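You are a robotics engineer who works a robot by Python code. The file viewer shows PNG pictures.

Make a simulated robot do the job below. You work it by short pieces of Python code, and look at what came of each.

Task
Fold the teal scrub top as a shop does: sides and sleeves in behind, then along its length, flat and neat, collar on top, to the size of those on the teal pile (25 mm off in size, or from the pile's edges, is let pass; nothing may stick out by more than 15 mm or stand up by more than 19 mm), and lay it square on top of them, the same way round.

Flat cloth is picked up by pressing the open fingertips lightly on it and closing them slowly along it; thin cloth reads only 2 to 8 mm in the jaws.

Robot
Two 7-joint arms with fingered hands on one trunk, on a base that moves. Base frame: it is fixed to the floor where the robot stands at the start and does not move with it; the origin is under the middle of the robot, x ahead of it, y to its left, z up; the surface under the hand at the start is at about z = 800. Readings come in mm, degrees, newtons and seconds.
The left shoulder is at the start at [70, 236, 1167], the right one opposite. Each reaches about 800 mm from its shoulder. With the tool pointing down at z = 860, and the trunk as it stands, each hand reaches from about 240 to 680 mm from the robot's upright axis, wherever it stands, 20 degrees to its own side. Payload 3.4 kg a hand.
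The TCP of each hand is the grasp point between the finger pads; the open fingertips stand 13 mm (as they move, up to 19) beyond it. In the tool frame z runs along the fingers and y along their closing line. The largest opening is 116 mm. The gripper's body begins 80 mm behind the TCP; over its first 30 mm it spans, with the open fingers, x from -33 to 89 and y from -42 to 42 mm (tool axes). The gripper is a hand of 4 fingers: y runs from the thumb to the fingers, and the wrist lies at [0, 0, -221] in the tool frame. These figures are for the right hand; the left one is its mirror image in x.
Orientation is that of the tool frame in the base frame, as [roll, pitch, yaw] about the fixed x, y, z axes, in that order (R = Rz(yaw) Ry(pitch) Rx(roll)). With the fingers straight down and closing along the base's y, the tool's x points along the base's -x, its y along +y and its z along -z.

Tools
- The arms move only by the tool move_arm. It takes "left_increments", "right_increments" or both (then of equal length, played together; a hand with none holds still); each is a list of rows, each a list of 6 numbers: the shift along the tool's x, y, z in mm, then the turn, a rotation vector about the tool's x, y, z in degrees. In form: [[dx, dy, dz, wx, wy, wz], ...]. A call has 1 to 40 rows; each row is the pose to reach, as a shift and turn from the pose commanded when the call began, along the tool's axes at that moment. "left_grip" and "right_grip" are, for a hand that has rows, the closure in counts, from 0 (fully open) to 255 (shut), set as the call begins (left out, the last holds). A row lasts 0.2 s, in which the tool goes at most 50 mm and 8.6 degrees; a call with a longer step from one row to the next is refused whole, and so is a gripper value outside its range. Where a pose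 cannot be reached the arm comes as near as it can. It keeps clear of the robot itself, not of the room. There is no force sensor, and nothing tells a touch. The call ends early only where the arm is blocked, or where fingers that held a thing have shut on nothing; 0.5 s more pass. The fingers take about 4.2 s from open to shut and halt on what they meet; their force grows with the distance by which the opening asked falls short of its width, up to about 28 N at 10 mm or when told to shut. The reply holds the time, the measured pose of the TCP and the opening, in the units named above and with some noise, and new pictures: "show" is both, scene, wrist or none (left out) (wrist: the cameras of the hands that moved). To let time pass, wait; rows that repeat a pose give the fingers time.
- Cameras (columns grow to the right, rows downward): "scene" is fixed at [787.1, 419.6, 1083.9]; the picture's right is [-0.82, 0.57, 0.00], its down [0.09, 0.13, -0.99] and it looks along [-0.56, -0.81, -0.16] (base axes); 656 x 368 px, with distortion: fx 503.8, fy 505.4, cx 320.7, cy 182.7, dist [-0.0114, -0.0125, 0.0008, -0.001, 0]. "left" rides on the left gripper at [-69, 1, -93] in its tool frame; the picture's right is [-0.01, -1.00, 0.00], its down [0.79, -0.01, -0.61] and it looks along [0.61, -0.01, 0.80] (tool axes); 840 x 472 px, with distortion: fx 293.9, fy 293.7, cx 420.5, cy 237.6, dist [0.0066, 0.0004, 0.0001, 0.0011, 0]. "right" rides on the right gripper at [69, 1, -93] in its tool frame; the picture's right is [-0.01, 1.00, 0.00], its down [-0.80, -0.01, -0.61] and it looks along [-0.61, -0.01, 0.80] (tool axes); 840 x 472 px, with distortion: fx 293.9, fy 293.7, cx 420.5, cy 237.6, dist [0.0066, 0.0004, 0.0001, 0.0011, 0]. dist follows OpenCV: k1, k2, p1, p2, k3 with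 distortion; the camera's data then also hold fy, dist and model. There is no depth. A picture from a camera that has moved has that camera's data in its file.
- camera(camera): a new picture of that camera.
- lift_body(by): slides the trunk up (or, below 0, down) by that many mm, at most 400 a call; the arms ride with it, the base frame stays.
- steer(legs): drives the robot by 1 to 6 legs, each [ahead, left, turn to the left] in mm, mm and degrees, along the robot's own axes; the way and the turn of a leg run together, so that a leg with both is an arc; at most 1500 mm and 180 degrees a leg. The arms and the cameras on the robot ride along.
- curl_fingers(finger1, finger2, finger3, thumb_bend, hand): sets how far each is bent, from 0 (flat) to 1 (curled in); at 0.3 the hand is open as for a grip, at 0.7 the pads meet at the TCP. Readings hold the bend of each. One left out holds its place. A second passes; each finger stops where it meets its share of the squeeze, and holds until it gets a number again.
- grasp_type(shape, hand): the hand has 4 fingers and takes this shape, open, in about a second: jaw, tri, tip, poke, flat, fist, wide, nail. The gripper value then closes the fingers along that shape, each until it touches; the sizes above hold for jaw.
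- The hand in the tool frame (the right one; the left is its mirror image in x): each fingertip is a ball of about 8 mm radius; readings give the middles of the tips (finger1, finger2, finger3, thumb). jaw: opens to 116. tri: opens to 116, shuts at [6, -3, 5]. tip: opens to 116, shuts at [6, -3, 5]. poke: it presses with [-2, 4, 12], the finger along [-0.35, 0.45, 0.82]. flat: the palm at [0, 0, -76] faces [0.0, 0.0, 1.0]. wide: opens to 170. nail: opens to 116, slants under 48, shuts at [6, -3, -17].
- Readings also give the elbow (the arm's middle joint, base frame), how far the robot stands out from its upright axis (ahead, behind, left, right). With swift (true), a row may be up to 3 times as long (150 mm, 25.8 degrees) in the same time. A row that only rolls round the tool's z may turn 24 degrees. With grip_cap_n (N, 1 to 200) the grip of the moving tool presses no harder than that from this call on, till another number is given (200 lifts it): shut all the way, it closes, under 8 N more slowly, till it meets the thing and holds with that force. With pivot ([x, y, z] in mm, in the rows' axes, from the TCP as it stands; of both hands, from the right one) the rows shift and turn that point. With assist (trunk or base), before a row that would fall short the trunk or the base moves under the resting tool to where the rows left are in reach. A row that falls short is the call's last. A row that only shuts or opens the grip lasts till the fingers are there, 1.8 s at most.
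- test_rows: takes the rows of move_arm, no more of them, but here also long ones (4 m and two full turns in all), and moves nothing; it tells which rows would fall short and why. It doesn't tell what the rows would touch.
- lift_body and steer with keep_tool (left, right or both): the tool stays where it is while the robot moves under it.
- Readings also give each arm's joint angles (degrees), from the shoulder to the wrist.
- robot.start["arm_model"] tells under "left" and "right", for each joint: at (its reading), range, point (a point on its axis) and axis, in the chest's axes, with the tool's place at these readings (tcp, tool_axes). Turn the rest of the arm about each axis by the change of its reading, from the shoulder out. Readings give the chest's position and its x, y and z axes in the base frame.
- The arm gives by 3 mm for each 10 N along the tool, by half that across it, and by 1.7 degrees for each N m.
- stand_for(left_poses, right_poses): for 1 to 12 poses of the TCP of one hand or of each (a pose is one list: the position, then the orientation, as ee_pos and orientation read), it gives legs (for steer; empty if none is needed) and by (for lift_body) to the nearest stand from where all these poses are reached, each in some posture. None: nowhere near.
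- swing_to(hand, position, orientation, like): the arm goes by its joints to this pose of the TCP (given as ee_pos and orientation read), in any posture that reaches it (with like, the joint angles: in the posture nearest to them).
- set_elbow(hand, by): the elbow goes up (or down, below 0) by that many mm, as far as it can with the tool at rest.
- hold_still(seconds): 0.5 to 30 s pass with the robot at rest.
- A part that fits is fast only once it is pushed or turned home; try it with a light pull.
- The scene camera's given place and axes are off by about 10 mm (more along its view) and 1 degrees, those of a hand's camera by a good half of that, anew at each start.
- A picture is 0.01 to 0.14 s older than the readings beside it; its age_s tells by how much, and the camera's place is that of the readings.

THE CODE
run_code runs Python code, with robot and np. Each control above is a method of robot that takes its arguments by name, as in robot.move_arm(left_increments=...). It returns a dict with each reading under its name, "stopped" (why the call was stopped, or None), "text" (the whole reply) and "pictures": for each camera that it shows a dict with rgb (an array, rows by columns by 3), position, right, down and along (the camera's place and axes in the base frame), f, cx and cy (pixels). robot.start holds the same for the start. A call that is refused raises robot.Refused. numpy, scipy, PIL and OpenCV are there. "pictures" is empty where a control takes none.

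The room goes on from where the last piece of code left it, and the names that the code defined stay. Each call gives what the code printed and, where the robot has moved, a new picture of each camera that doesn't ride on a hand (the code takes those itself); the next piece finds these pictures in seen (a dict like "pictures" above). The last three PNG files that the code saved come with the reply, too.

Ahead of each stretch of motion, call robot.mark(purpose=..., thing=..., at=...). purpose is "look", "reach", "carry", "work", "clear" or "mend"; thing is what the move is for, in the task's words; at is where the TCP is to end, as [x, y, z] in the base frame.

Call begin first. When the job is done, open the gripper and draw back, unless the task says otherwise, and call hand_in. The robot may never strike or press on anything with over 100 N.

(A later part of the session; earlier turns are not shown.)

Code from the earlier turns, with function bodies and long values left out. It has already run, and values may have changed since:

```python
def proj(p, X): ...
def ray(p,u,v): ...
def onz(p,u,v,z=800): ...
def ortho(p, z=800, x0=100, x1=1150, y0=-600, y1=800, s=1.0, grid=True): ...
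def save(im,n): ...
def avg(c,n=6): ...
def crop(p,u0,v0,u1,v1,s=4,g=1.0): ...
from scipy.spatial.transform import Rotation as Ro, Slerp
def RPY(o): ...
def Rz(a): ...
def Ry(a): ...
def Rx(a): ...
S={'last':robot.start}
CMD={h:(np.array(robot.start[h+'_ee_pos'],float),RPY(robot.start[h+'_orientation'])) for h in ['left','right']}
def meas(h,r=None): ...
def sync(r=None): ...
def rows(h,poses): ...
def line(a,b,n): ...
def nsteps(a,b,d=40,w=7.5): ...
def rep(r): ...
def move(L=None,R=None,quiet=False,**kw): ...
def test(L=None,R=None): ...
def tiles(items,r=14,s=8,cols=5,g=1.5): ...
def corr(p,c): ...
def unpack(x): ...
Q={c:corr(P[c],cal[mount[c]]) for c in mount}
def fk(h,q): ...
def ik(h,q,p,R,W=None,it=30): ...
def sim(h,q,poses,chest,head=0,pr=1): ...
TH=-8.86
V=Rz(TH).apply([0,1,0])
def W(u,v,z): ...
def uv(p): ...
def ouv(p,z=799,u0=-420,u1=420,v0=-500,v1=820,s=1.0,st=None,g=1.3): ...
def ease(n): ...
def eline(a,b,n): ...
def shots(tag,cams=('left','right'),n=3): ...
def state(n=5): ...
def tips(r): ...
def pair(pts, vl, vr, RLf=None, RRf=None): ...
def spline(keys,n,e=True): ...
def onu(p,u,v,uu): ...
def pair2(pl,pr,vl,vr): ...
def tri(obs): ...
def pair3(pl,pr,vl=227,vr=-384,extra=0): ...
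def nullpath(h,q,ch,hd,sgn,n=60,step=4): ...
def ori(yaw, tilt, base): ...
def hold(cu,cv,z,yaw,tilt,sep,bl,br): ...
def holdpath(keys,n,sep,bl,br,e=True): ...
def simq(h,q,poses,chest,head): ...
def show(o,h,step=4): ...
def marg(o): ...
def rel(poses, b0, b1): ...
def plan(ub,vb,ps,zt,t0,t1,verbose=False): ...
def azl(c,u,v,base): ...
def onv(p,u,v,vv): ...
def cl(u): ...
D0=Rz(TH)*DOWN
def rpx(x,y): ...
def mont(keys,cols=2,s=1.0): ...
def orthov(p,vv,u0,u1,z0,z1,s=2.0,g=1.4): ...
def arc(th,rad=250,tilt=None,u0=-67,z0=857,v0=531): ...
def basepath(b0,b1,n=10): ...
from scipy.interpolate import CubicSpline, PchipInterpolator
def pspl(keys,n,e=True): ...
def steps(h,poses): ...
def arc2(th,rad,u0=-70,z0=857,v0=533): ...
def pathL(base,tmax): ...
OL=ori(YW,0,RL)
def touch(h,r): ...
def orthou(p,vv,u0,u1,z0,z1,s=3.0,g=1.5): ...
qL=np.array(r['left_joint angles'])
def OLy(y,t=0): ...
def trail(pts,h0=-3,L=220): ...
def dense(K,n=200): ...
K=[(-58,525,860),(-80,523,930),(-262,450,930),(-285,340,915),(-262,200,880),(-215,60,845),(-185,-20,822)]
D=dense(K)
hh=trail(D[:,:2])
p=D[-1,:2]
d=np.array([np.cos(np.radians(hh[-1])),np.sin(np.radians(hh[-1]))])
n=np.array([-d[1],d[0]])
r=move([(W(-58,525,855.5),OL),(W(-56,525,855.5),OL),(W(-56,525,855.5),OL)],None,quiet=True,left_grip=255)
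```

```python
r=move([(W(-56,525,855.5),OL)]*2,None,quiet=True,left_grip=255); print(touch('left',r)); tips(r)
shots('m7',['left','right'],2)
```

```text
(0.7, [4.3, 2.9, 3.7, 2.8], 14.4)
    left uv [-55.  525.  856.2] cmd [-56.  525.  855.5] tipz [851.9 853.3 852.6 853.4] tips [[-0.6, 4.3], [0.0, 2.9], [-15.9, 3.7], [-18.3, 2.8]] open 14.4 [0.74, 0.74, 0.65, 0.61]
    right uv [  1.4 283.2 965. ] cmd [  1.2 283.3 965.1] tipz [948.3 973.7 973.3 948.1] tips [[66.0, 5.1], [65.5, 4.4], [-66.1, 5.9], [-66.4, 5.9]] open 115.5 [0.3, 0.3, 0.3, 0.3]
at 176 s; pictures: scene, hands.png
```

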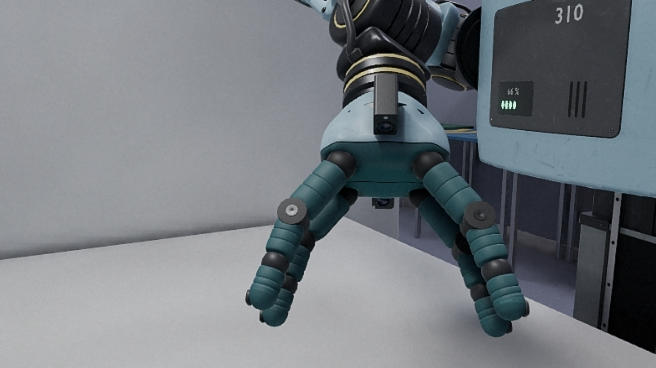

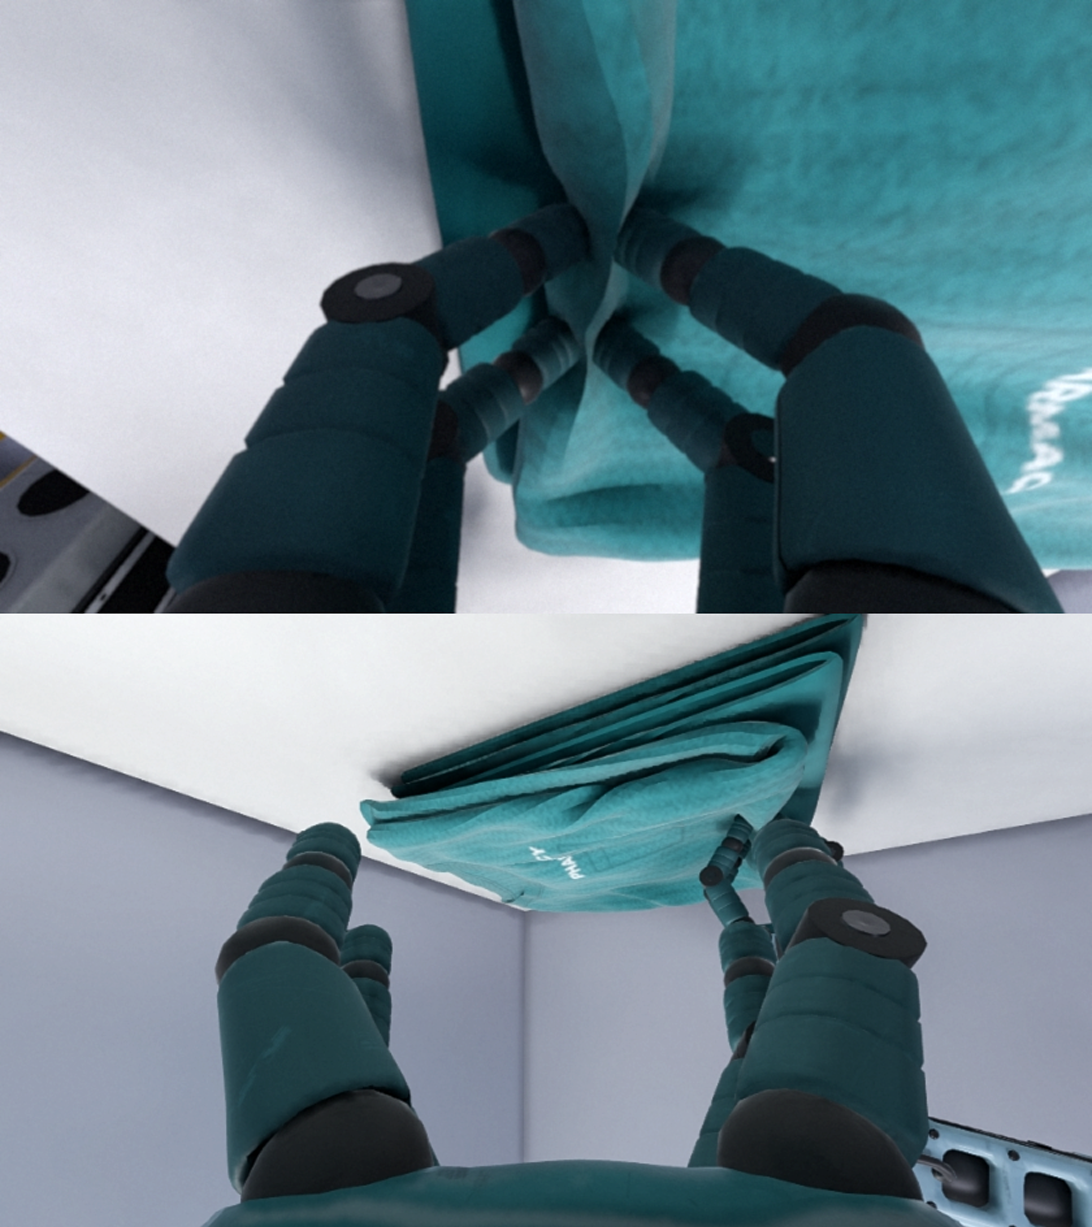

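```python
robot.mark(purpose="mend",thing="teal scrub top",at=[round(float(x),1) for x in W(-185,-20,822)])
r=move([(W(-55,525,860),OL),(W(-54,525,870),OL),(W(-53,525,888),OL),(W(-53,525,910),OL),(W(-55,525,928),OL),(W(-58,525,935),OL)],None,quiet=True); print(touch('left',r)); tips(r)
shots('m8',['left','right'],2)
```

```text
(-0.2, [4.3, 2.9, 3.7, 2.8], 14.4)
    left uv [-57.2 524.9 934.8] cmd [-58. 525. 935.] tipz [930.5 931.9 931.2 932. ] tips [[-0.6, 4.3], [0.0, 2.9], [-15.9, 3.7], [-18.3, 2.8]] open 14.4 [0.74, 0.74, 0.65, 0.61]
    right uv [  1.7 283.3 964.9] cmd [  1.2 283.3 965.1] tipz [948.2 973.6 973.2 948. ] tips [[66.0, 5.1], [65.5, 4.4], [-66.1, 5.9], [-66.4, 5.9]] open 115.5 [0.3, 0.3, 0.3, 0.3]
at 178 s; pictures: scene, hands.png
```

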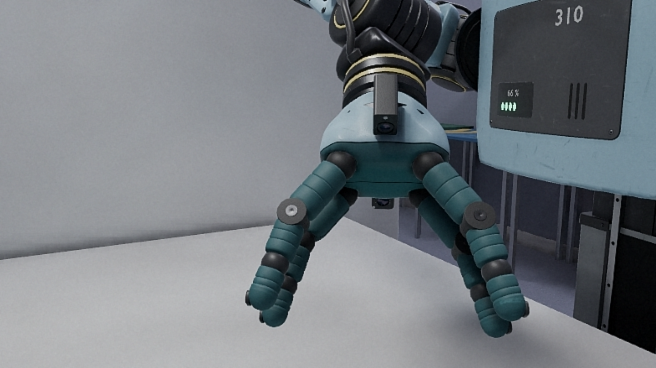

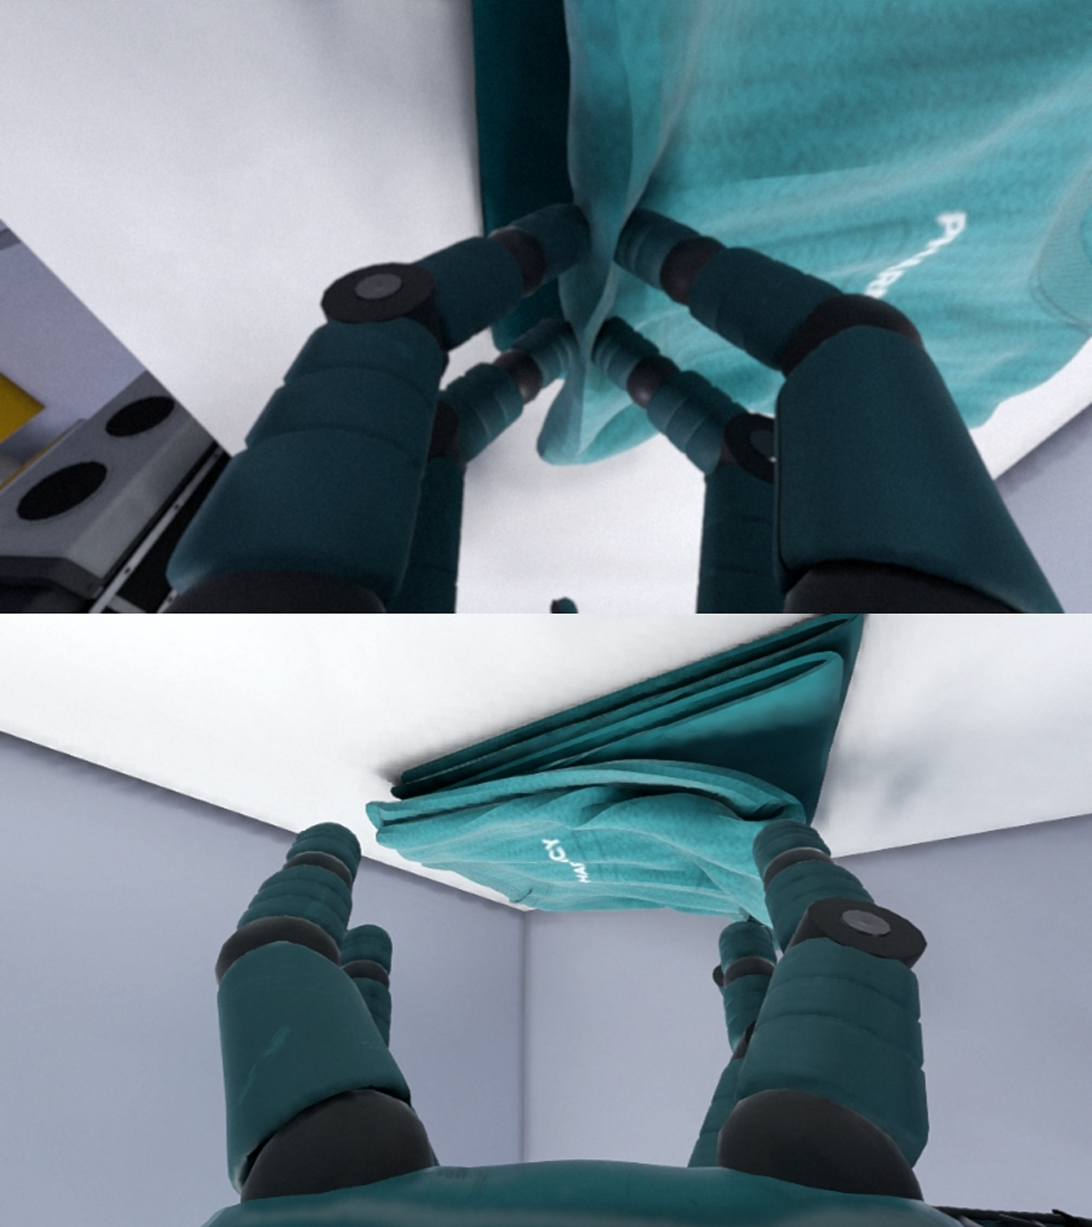

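```python
r=move(eline(CMD['left'],(W(-92,518,945),OLy(-2)),3),None,quiet=True); print(r['left_joint angles'])
shots('m9',['left','right'],2)
a=np.array(crop(Q['rightm7'],260,0,700,260,2.5,1.3))[::-1,::-1]; b=np.array(crop(Q['rightm9'],260,0,700,260,2.5,1.3))[::-1,::-1]
save(np.vstack([a,b]).copy(),'a.png')
```

```text
[79.4, 114.1, -75.9, 132.0, -83.9, 90.4, 24.3]
at 180 s; pictures: scene, hands.png, a.png
```

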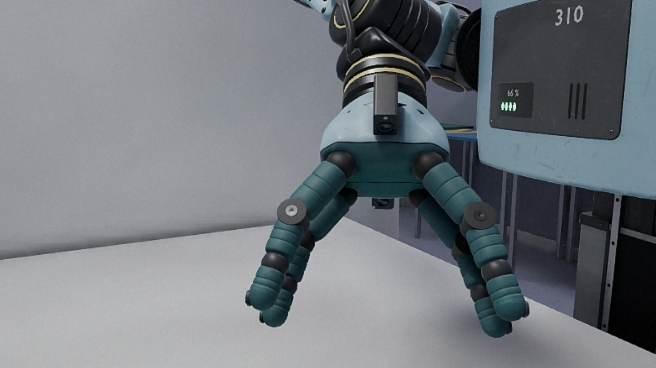

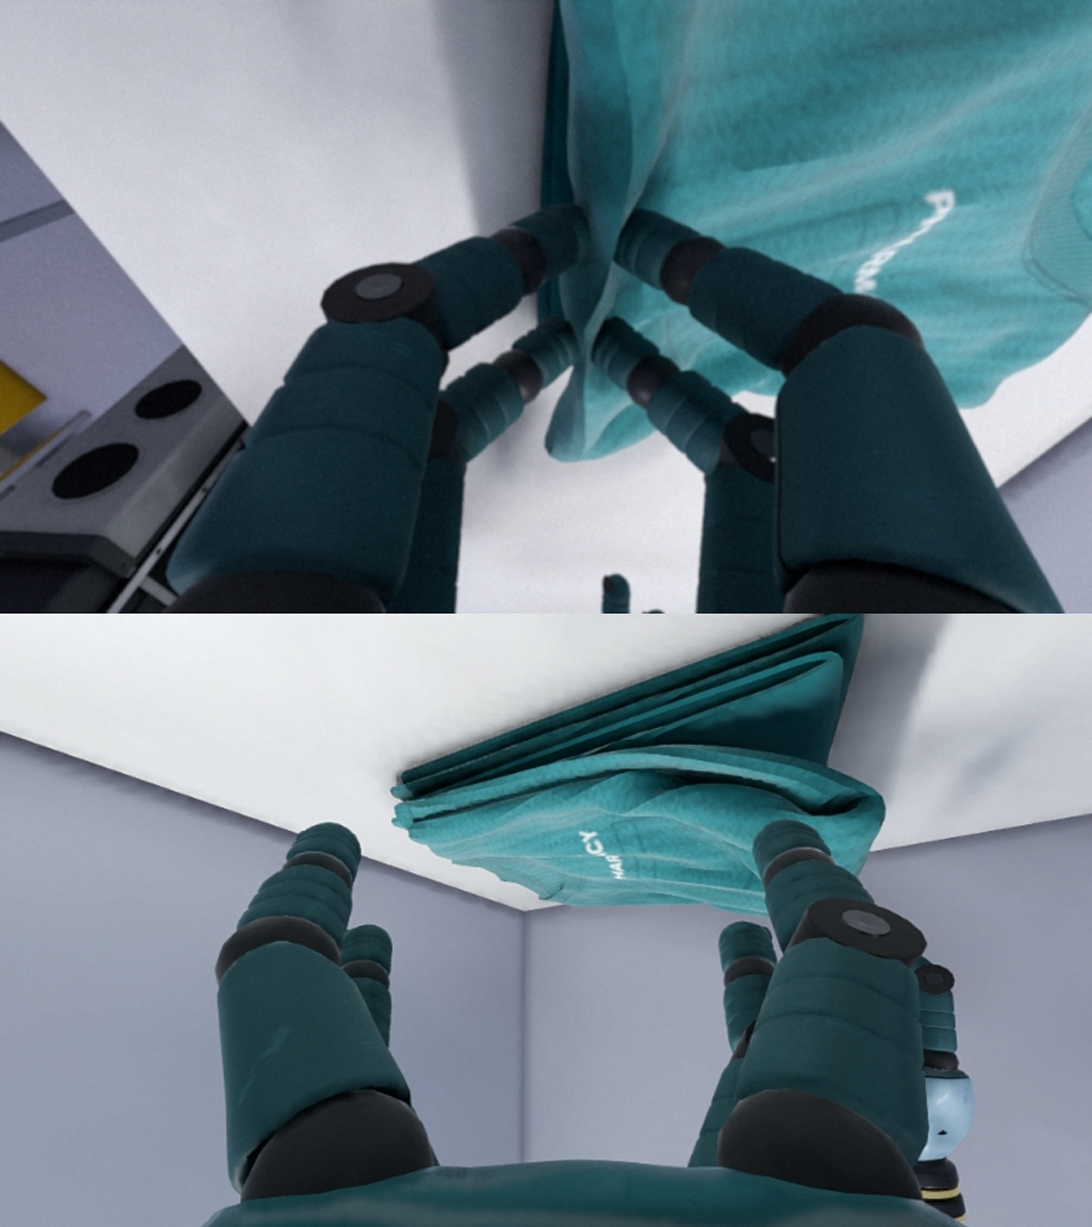

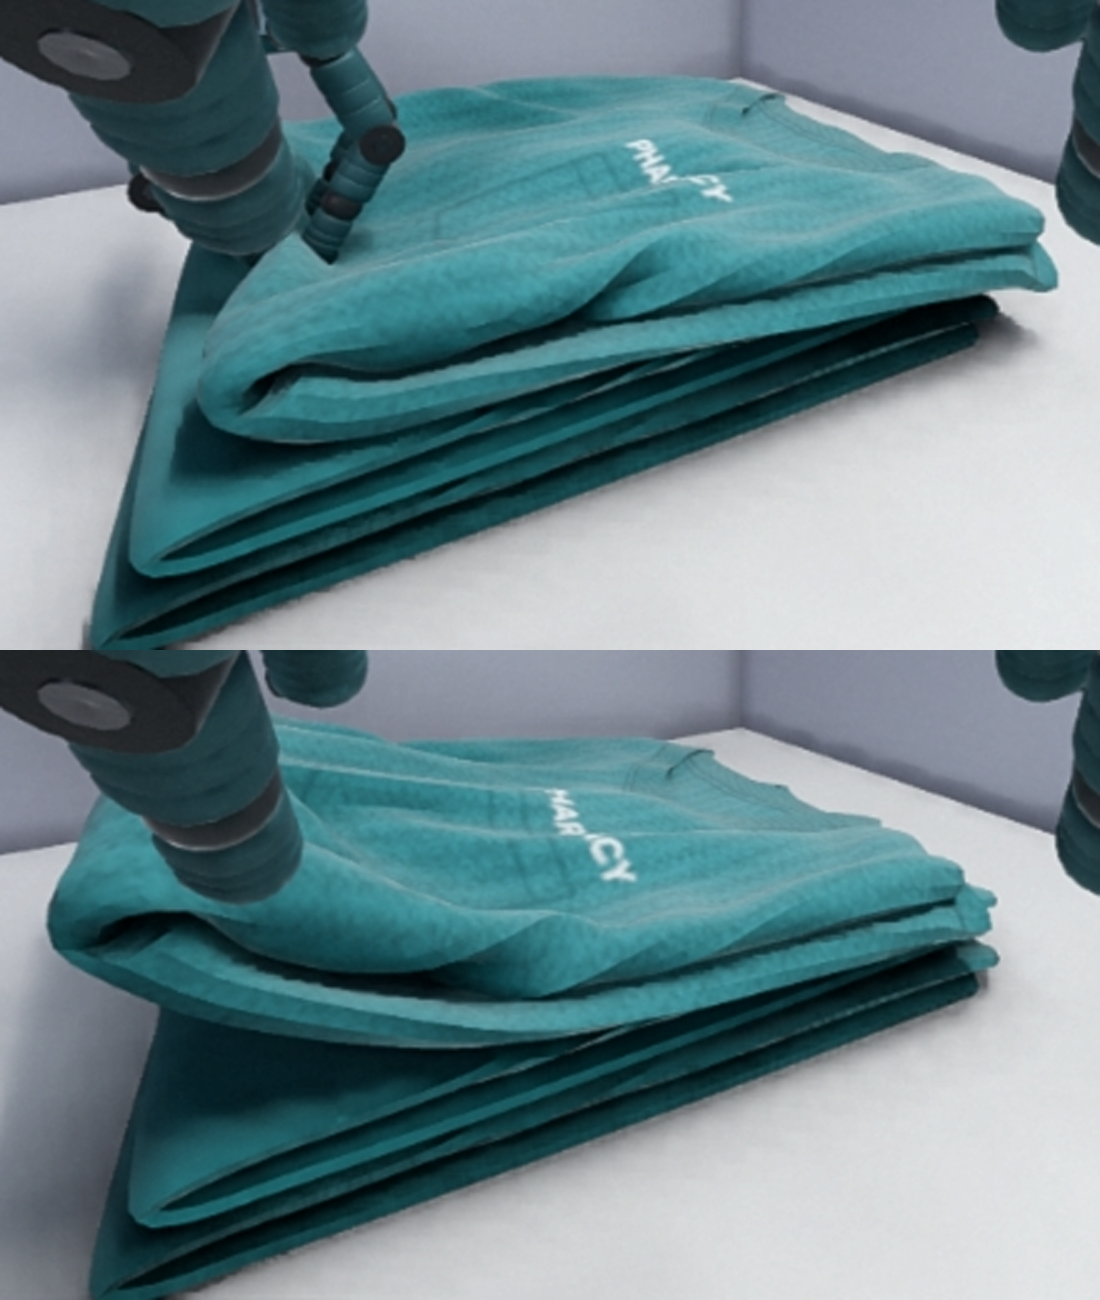

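```python
def leg(r,du,dv,turn=0,k=1.03):
    hr=r['robot x, y, heading'][2]-TH
    d=Rz(-hr-turn/2).apply([du,dv,0]); return [float(d[0]/k),float(d[1]/k),float(turn)]
lg=leg(S['last'],-190,-72); print(lg)
r=robot.steer(legs=[lg]); S['last']=r; sync(r); print(r['stopped']); tips(r)
print(uv(np.array(r['chest position'])), r['robot x, y, heading'][2]-TH)
shots('m10',['left','right'],2)
```

```text
[-173.37104293053338, -94.10956904511397, 0.0]
None
    left uv [-275.4  449.6  944.3] cmd [-275.4  449.6  944.3] tipz [940.  941.4 940.6 941.5] tips [[-0.6, 4.3], [0.0, 2.9], [-15.9, 3.7], [-18.3, 2.8]] open 14.4 [0.74, 0.74, 0.65, 0.61]
    right uv [-181.8  215.4  964.3] cmd [-181.8  215.4  964.3] tipz [947.7 973.  972.4 947.3] tips [[66.0, 5.1], [65.5, 4.4], [-66.1, 5.9], [-66.4, 5.9]] open 115.5 [0.3, 0.3, 0.3, 0.3]
[-614.38745247   64.64300614 1139.8       ] -7.84
at 182 s; pictures: scene, hands.png
```

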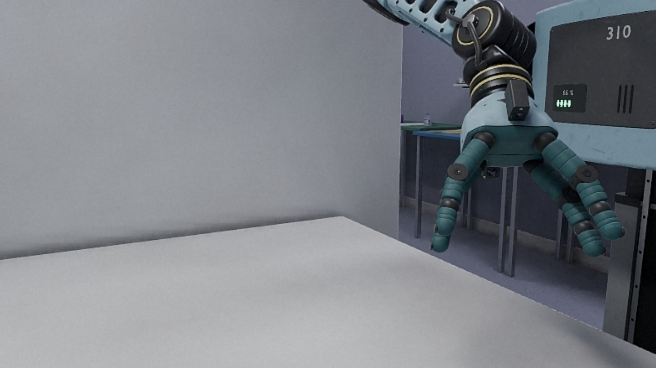

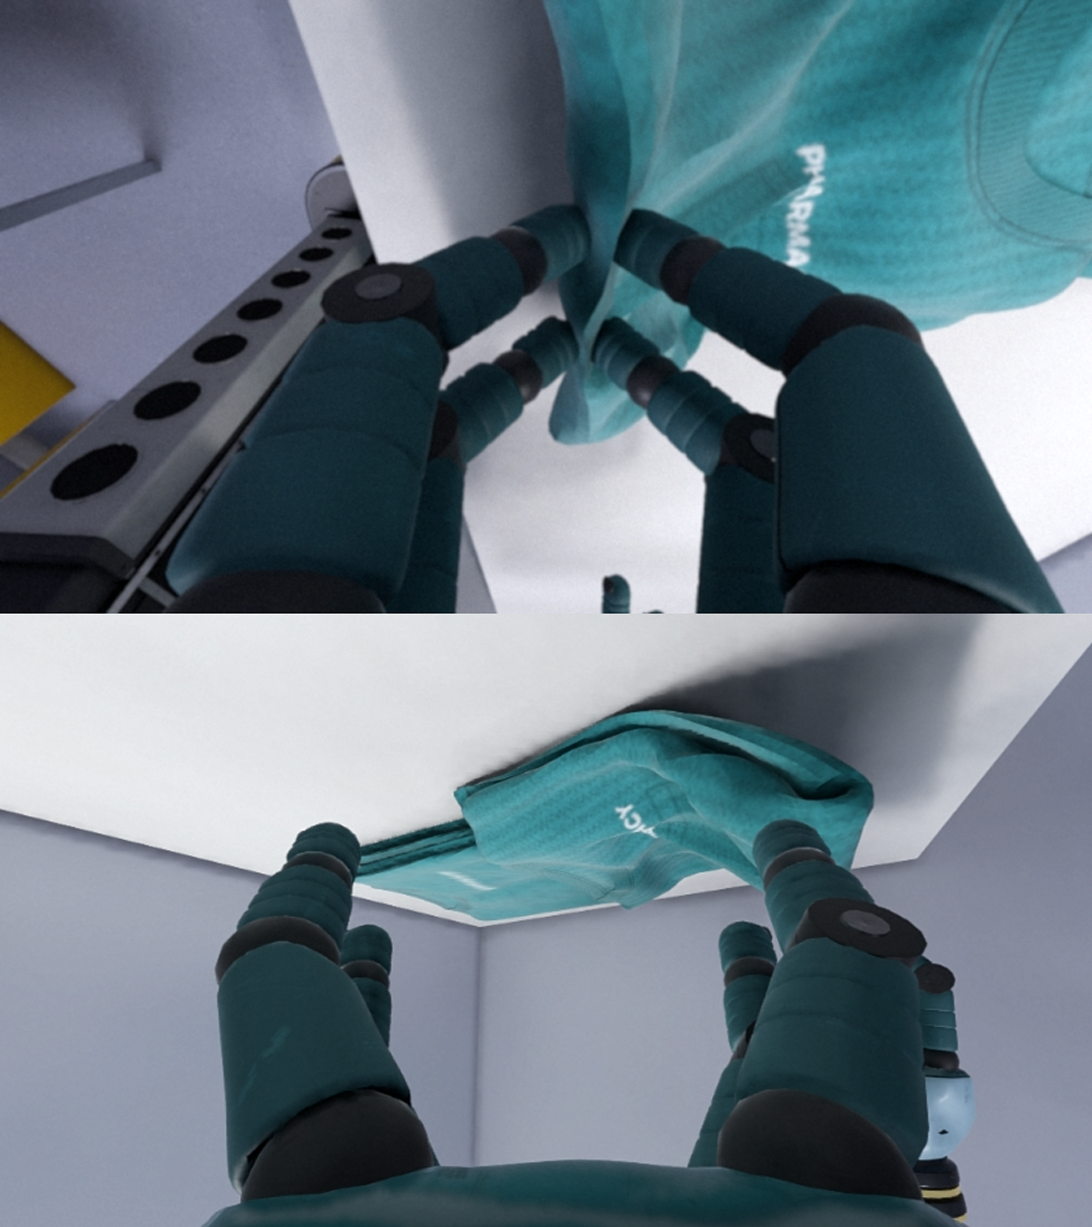

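```python
r=S['last']; qL=np.array(r['left_joint angles']); qR=np.array(r['right_joint angles']); ch=np.array(r['chest position']); hd=r['robot x, y, heading'][2]
K=[(-275.4,449.6,944.3),(-285,400,908),(-274,300,882),(-250,185,865),(-212,60,846),(-188,-15,826)]
D=dense(K); hh=trail(D[:,:2],h0=12); print(np.c_[D,hh][::25].round())
n=18; t=np.linspace(0,1,n+1)[1:]; t=0.5*t+0.5*(3*t**2-2*t**3); idx=(t*199).round().astype(int)
yw=[-2+(hh[i]-4+2)*min(1,(k+1)/7) for k,i in enumerate(idx)]
pL=[(W(*D[i]),OLy(y,0)) for i,y in zip(idx,yw)]
ORo=Rz(88)*Ro.from_rotvec(-V*np.radians(40))*D0
pR=pspl([CMD['right'],(W(-170,-205,1000),ORo)],14); pR=pR+[pR[-1]]*(n-14)
print(steps('left',pL),steps('right',pR)); print(np.round(yw))
o=simq('left',qL,pL,ch,hd); print(marg(o).round(),o[-1][0].round())
o=simq('right',qR,pR,ch,hd); show(o,'right',4); print(marg(o).round())
print(test(pL,pR)['text'][:600])
```

```text
[[-275.  450.  944.   12.]
 [-285.  391.  904.   26.]
 [-279.  331.  888.   40.]
 [-269.  271.  877.   52.]
 [-257.  213.  869.   63.]
 [-242.  155.  861.   72.]
 [-224.   97.  853.   80.]
 [-206.   40.  842.   87.]]
(np.float64(34.0), 12.4) (np.float64(37.5), 2.7)
[-0.  3.  8. 15. 23. 34. 47. 53. 59. 64. 69. 73. 77. 80. 83. 85. 86. 87.]
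[92. 34. 61.  2. 57. 23.  2.] [  72.   12.  -86.   87. -107.   90.  170.]
r [-181.  197.  966.] q [ 114.    3. -112.  101.   86.  -32.  -50.] err 0 elb [-327. -200. 1245.]
r [-178.   79.  976.] q [ 112.   29. -111.  112.  101.  -34.  -86.] err 0 elb [-359. -318. 1225.]
r [-174.  -69.  988.] q [ 104.   55. -104.  110.  122.  -53. -131.] err 0 elb [-433. -407. 1179.]
r [-171. -187.  998.] q [ 102.   63. -101.   96.  132.  -73. -158.] err 0 elb [-467. -427. 1166.]
r [-170. -205. 1000.] q [ 102.   64. -100.   93.  133.  -76. -162.] err 0 elb [-469. -428. 1166.]
r [-170. -205. 1000.] q [ 102.   64. -100.   93.  133.  -76. -162.] err 0 elb [-469. -428. 1166.]
[56. 26. 34. 30. 31. 39. 10.]
every row is in reach
left fingertips at the last pose, as now bent (base frame): [[338.0, -49.0, 822.0], [375.0, -57.0, 823.0], [378.0, -41.0, 823.0], [343.0, -31.0, 823.0]]
right fingertips at the last pose, as now bent (base frame): [[278.0, -243.0, 984.0], [283.0, -214.0, 1008.0], [413.0, -239.0, 1009.0], [407.0, -268.0, 984.0]]
at 182 s; pictures: scene
```

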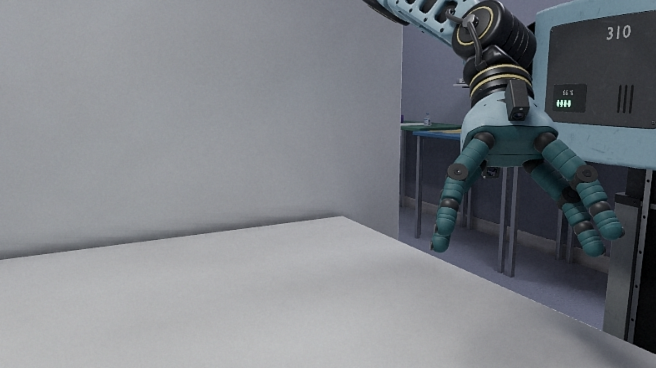

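```python
yw=[0,3,8,15,23,31,39,46,53,59,64,69,73,76,79,81,82,82.5]
pL=[(W(*D[i]),OLy(y,0)) for i,y in zip(idx,yw)]
ORo=Rz(85)*Ro.from_rotvec(-V*np.radians(40))*D0
pR=pspl([CMD['right'],(W(-85,-175,1000),ORo)],14); pR=pR+[pR[-1]]*(n-14)
print(steps('left',pL),steps('right',pR))
o=simq('right',qR,pR,ch,hd); print(min(x[2][1] for x in o),marg(o).round())
tt=test(pL,pR)['text']; print(tt[:40])
if tt.startswith('every row') and min(x[2][1] for x in o)>-410:
    r=move(pL,pR,quiet=True); tips(r); print(r['left_joint angles'],uv(np.array(r['right_elbow'])))
    shots('m11',['left','right','scene'],2)
```

```text
(np.float64(34.0), 8.0) (np.float64(35.9), 2.4)
-383.557682458612 [56. 26. 35. 39. 32. 38. 10.]
every row is in reach
left fingertips at
    left uv [-188.7  -15.5  826.5] cmd [-188.  -15.  826.] tipz [823.2 823.7 822.9 823.8] tips [[-1.3, 3.2], [0.0, 2.9], [-15.9, 3.7], [-18.9, 2.7]] open 14.6 [0.74, 0.74, 0.65, 0.6]
    right uv [ -86.  -175.9 1000.1] cmd [ -85. -175. 1000.] tipz [ 983.6 1009.1 1008.2  982.8] tips [[66.0, 5.1], [65.5, 4.4], [-66.1, 5.9], [-66.4, 5.9]] open 115.5 [0.3, 0.3, 0.3, 0.3]
[71.9, 13.0, -85.4, 89.4, -108.0, 90.2, 166.1] [-398.42224746 -385.86957995 1159.        ]
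at 188 s; pictures: scene, hands.png
```

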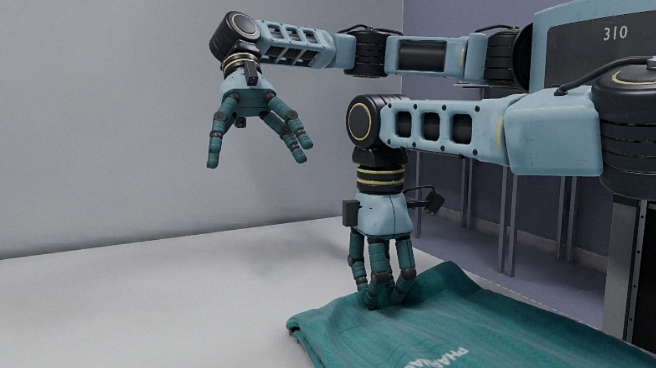

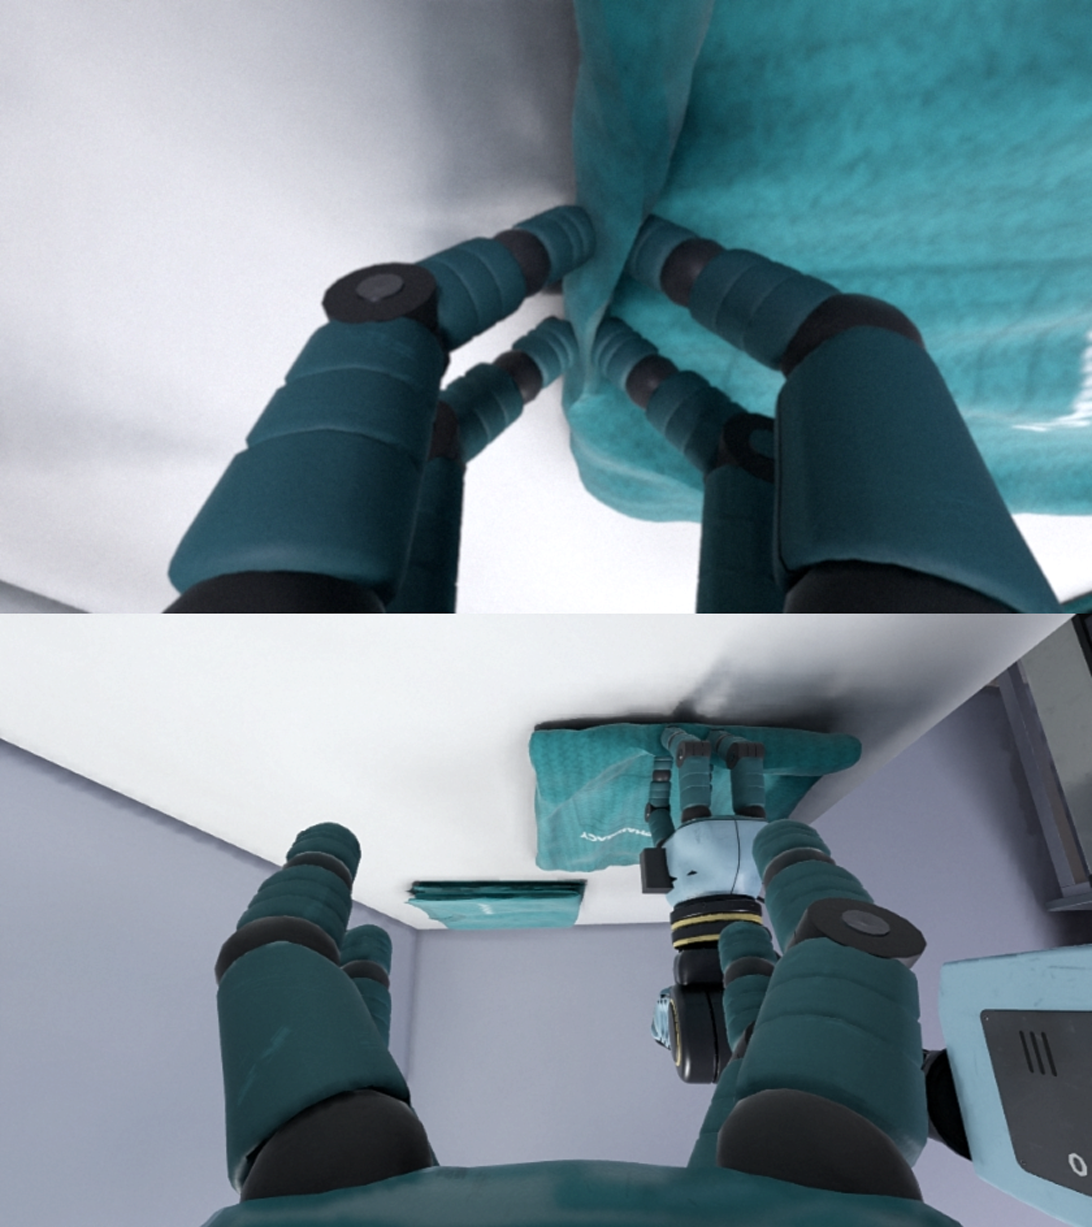

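```python
O1=OLy(82.5)
r=move([(W(-188,-17,823),O1),(W(-188.5,-20,821.5),O1),(W(-189,-25,821.5),O1),(W(-190,-31,821.5),O1),(W(-191,-38,822),O1),(W(-192,-45,824),O1),(W(-192.5,-50,832),O1)],None,quiet=True,left_grip=143); print(touch('left',r))
robot.mark(purpose="mend",thing="teal scrub top",at=[round(float(x),1) for x in W(-200,265,820)])
pa=pspl([CMD['left'],(W(-195,-45,885),O1),(W(-235,130,975),Ro.from_rotvec(V*np.radians(12))*OLy(88))],9)
print(steps('left',pa),test(pa,None)['text'][:60])
r=move(pa,None,quiet=True); tips(r); print(r['left_joint angles'])
shots('m12',['left','right','scene'],3)
save(ouv(Q['leftm12'],812,-420,40,-100,420,2.0),'a.png')
```

```text
(0.3, [3.7, 3.7, 3.9, 4.7], 38.6)
(np.float64(38.2), 2.3) every row is in reach
left fingertips at the last pose, as n
    left uv [-235.4  130.3  976.2] cmd [-235.  130.  975.] tipz [975.5 967.9 966.7 974.4] tips [[33.5, 5.2], [33.5, 4.7], [-32.3, 5.3], [-33.7, 5.3]] open 50.4 [0.53, 0.53, 0.52, 0.53]
    right uv [ -85.9 -175.3 1000.2] cmd [ -85. -175. 1000.] tipz [ 983.7 1009.2 1008.3  982.9] tips [[66.0, 5.1], [65.5, 4.4], [-66.1, 5.9], [-66.4, 5.9]] open 115.5 [0.3, 0.3, 0.3, 0.3]
[92.5, 43.3, -82.6, 114.3, -72.9, 99.4, 169.1]
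at 192 s; pictures: scene, hands.png, a.png
```

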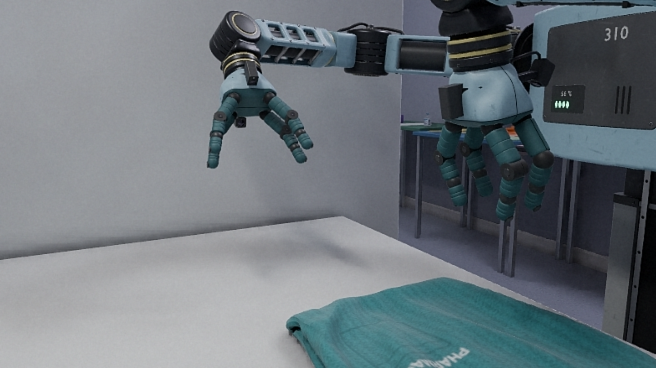

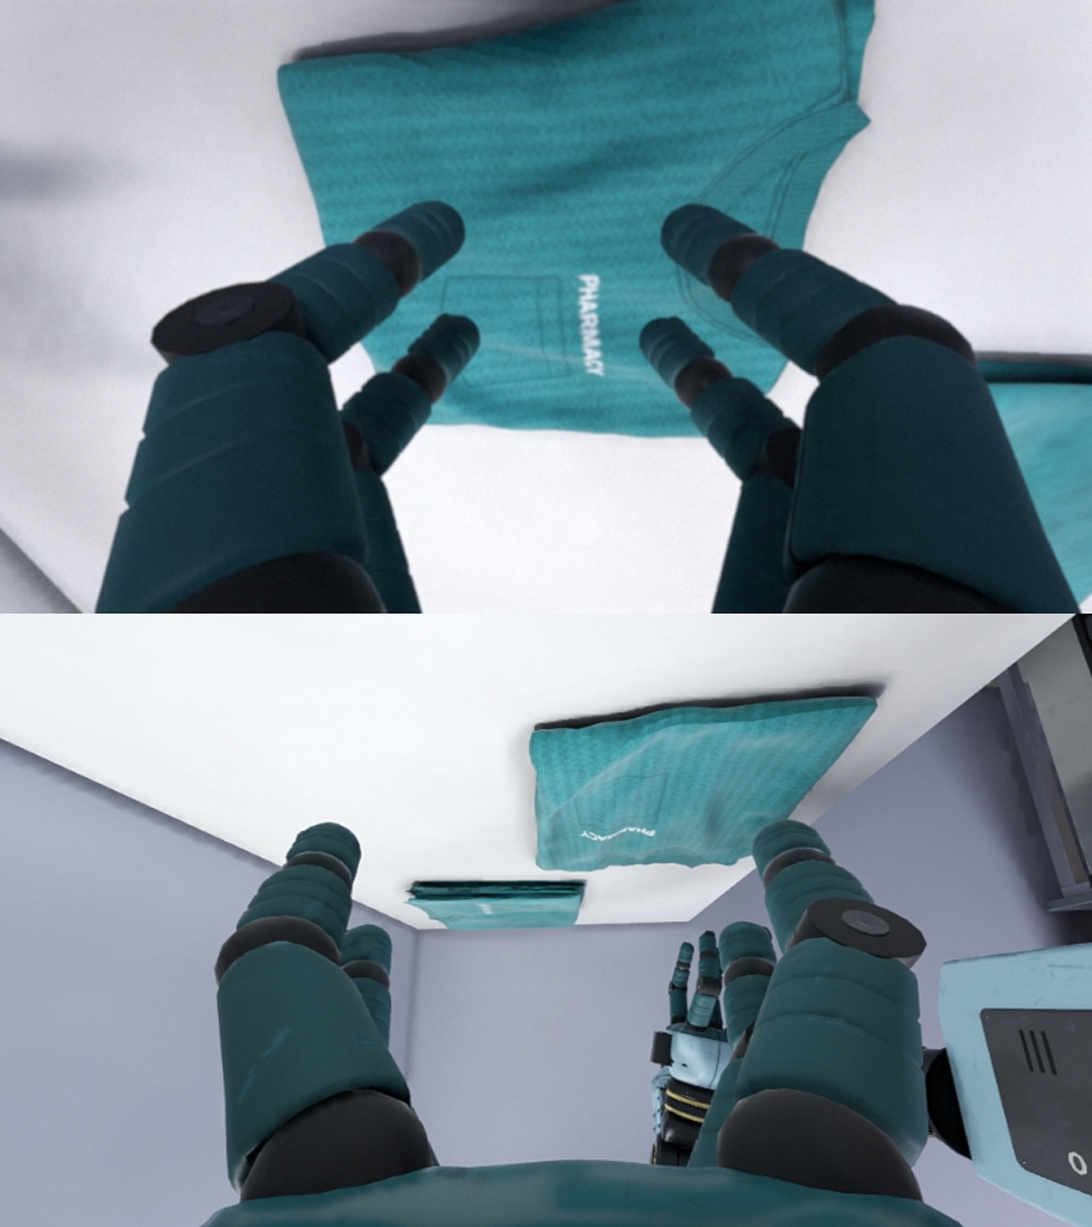

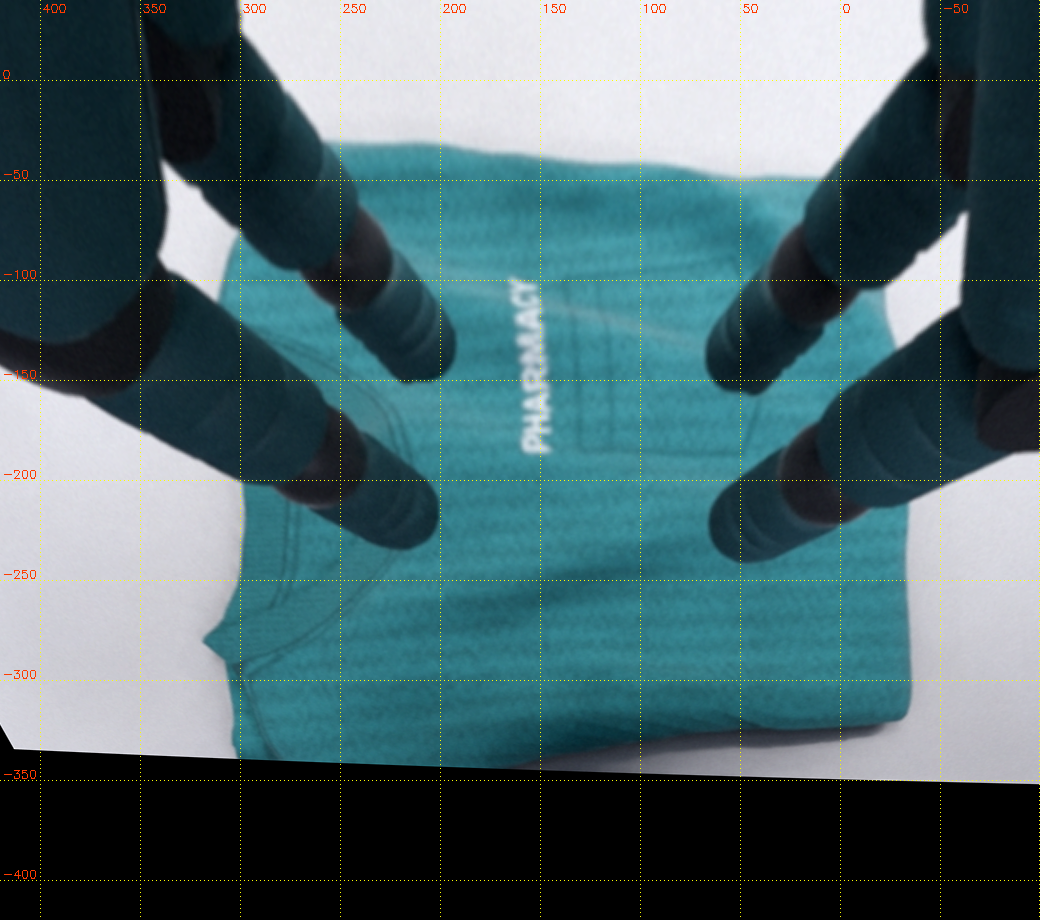

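```python
O2=OLy(91)
pa=pspl([CMD['left'],(W(-207,240,890),O2),(W(-202,254,845),O2)],7)
print(steps('left',pa),test(pa,None)['text'][:60])
r=move(pa,None,quiet=True,left_grip=166); tips(r); print(r['left_joint angles'])
shots('m13',['left'],3)
save(ouv(Q['leftm13'],808,-290,-20,150,350,4.0,g=1.7),'a.png')
```

```text
(np.float64(33.2), 2.9) every row is in reach
left fingertips at the last pose, as n
    left uv [-202.6  253.6  845.9] cmd [-202.  254.  845.] tipz [841.4 840.2 840.6 840.5] tips [[27.3, 4.4], [28.6, 5.7], [-27.7, 5.4], [-28.0, 5.4]] open 39.5 [0.56, 0.56, 0.56, 0.56]
    right uv [ -85.9 -174.8 1000.3] cmd [ -85. -175. 1000.] tipz [ 983.8 1009.3 1008.4  983. ] tips [[66.0, 5.1], [65.5, 4.4], [-66.1, 5.9], [-66.4, 5.9]] open 115.5 [0.3, 0.3, 0.3, 0.3]
[78.2, 68.9, -91.0, 124.8, -100.6, 82.6, 155.3]
at 195 s; pictures: scene, hands.png, a.png
```

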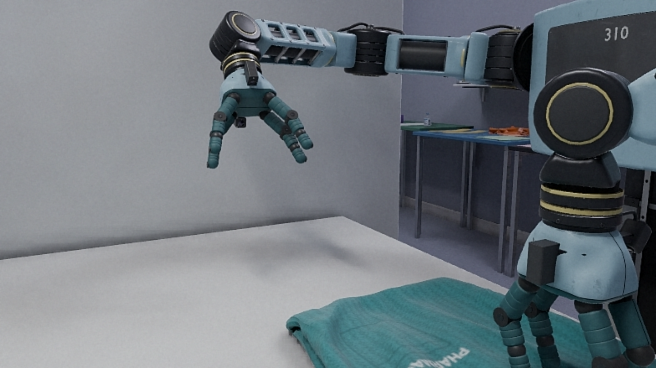

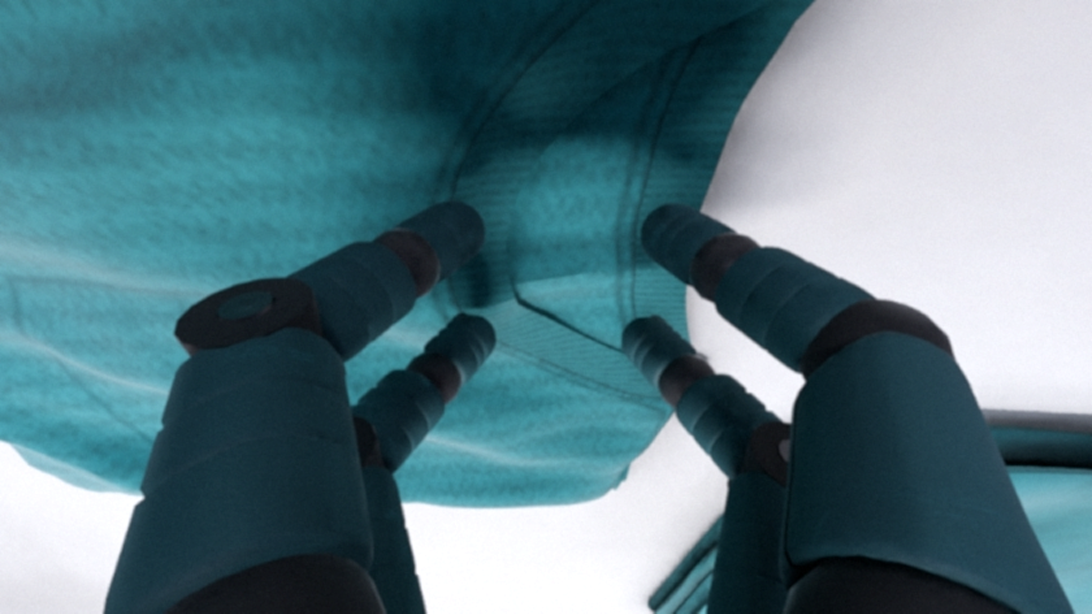

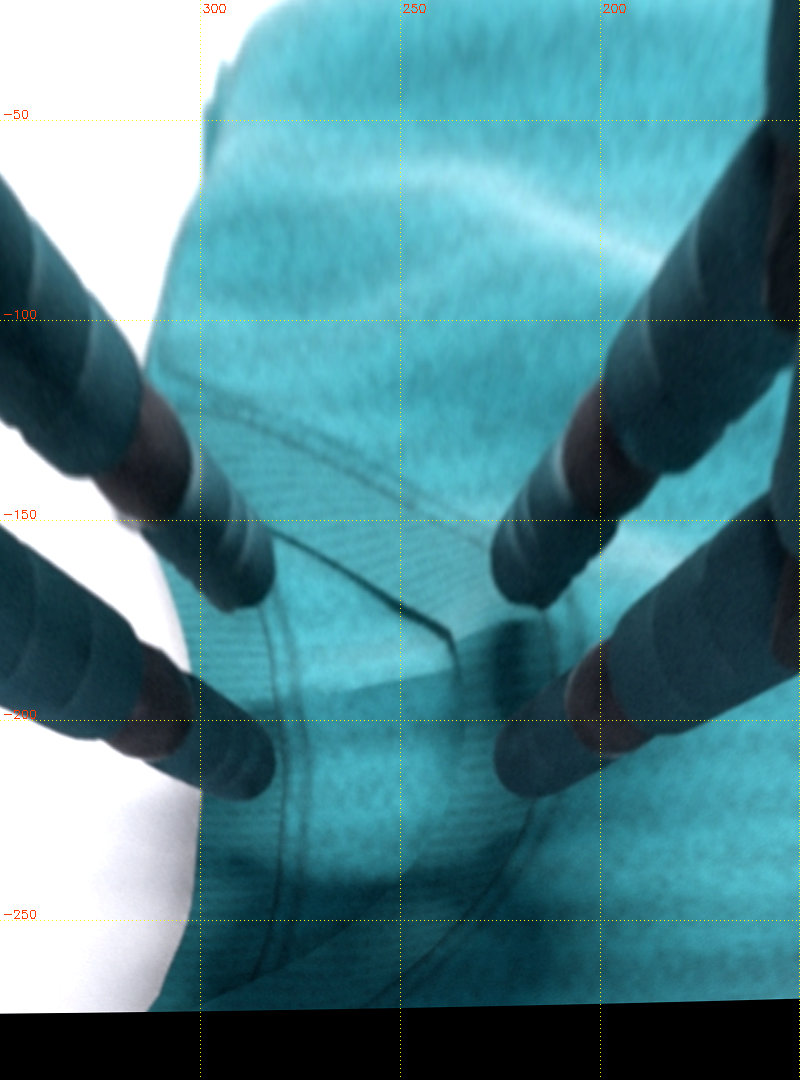

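```python
r=move(eline(CMD['left'],(W(-202,257,821),O2),2),None,quiet=True); print(821,touch('left',r))
zc=821
for z in [818.5,816,814]:
    r=move([(W(-202,257,z),O2)],None,quiet=True); tt=touch('left',r); print(z,tt,r['left_orientation']); zc=z
    if tt[0]>1.7: break
r=move([(W(-202,257,zc),O2)]*2,None,quiet=True,left_grip=255); print(touch('left',r)); tips(r)
shots('m14',['left','right','scene'],2)
```

```text
821 (1.1, [4.4, 5.7, 5.4, 5.4], 39.5)
818.5 (1.7, [4.4, 5.7, 5.4, 5.4], 39.7) [-180.0, -0.1, -8.1]
816 (3.0, [4.2, 5.7, 5.4, 5.4], 39.9) [179.9, -0.2, -8.1]
(3.0, [5.1, 5.1, 5.8, 4.9], 0.0)
    left uv [-202.6  256.3  819. ] cmd [-202.  257.  816.] tipz [813.9 814.  813.3 814. ] tips [[14.0, 5.1], [11.6, 5.1], [-3.8, 5.8], [-1.3, 4.9]] open 0.0 [0.66, 0.67, 0.71, 0.7]
    right uv [ -86.2 -175.5 1000.6] cmd [ -85. -175. 1000.] tipz [ 984.  1009.5 1008.8  983.4] tips [[66.0, 5.1], [65.5, 4.4], [-66.1, 5.9], [-66.4, 5.9]] open 115.5 [0.3, 0.3, 0.3, 0.3]
at 200 s; pictures: scene, hands.png
```

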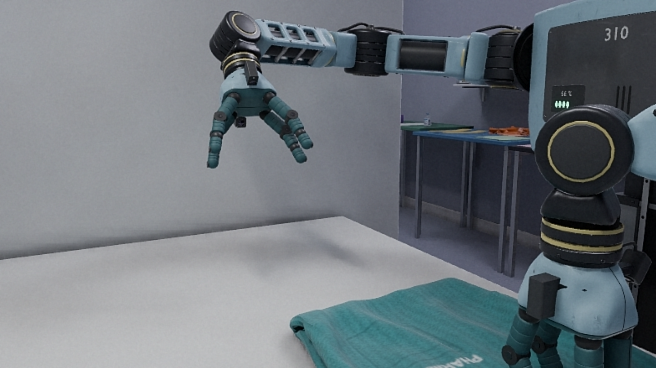

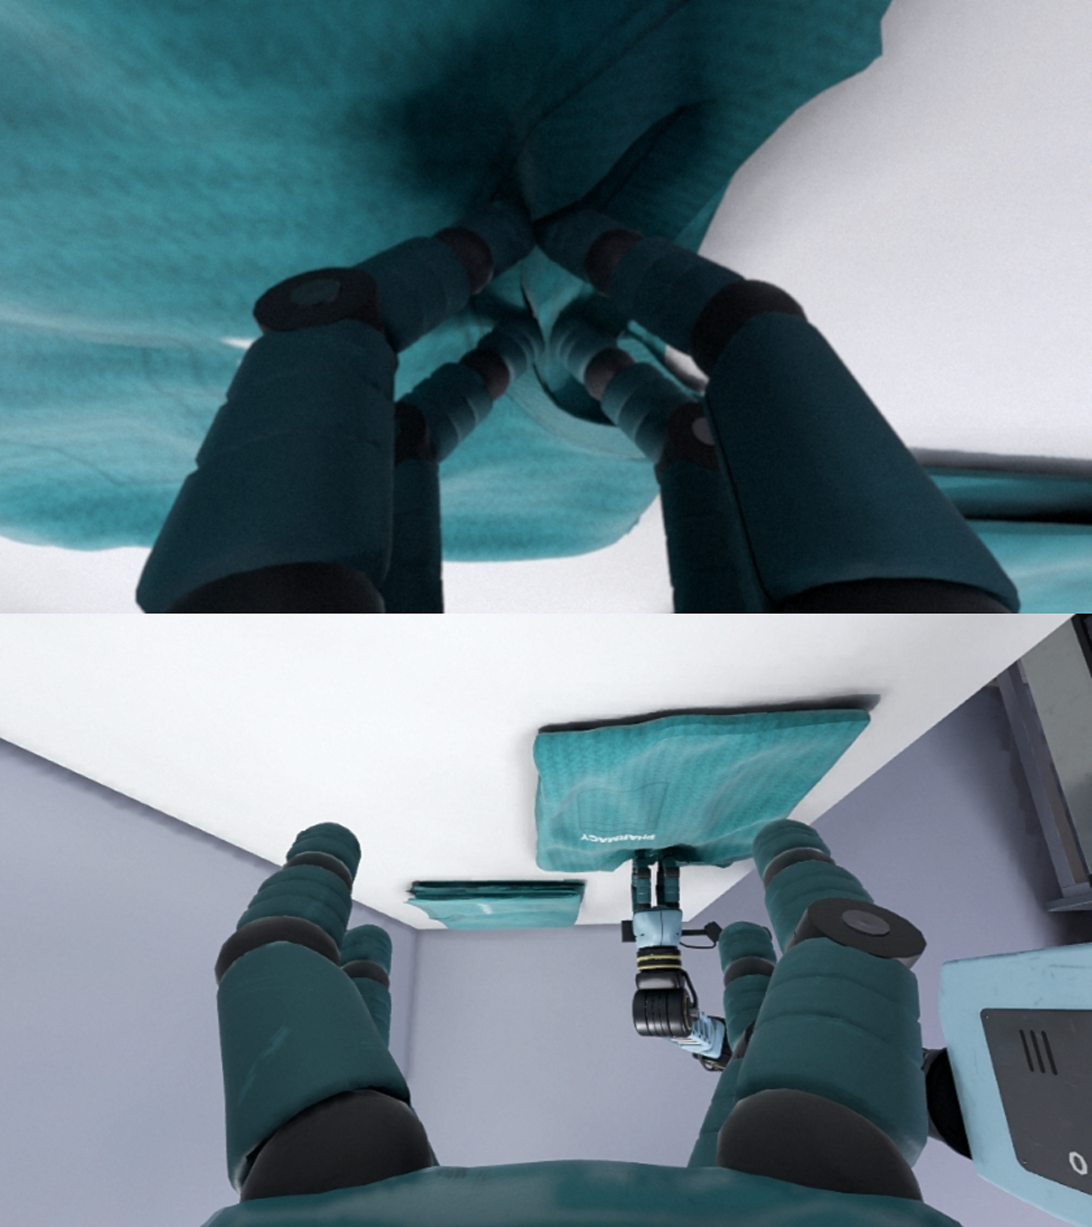

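```python
robot.mark(purpose="mend",thing="teal scrub top",at=[round(float(x),1) for x in W(-200,150,1130)])
r=move([(W(-202,257,823),O2),(W(-202,256,838),O2),(W(-202,253,862),OLy(90,3)),(W(-202,247,890),OLy(89,6)),(W(-202,241,910),OLy(88,8))],None,quiet=True); print(touch('left',r)); tips(r)
shots('m15',['left','right','scene'],2)
save(crop(Q['scenem15'],400,170,656,368,4,1.5),'a.png')
```

```text
(1.1, [5.1, 5.1, 5.8, 4.9], 0.0)
    left uv [-202.4  241.   911.1] cmd [-202.  241.  910.] tipz [904.1 904.5 905.9 906.4] tips [[14.0, 5.1], [11.6, 5.1], [-3.8, 5.8], [-1.3, 4.9]] open 0.0 [0.66, 0.68, 0.71, 0.7]
    right uv [ -85.9 -175.1 1000.6] cmd [ -85. -175. 1000.] tipz [ 984.1 1009.6 1008.7  983.3] tips [[66.0, 5.1], [65.5, 4.4], [-66.1, 5.9], [-66.4, 5.9]] open 115.5 [0.3, 0.3, 0.3, 0.3]
at 202 s; pictures: scene, hands.png, a.png
```

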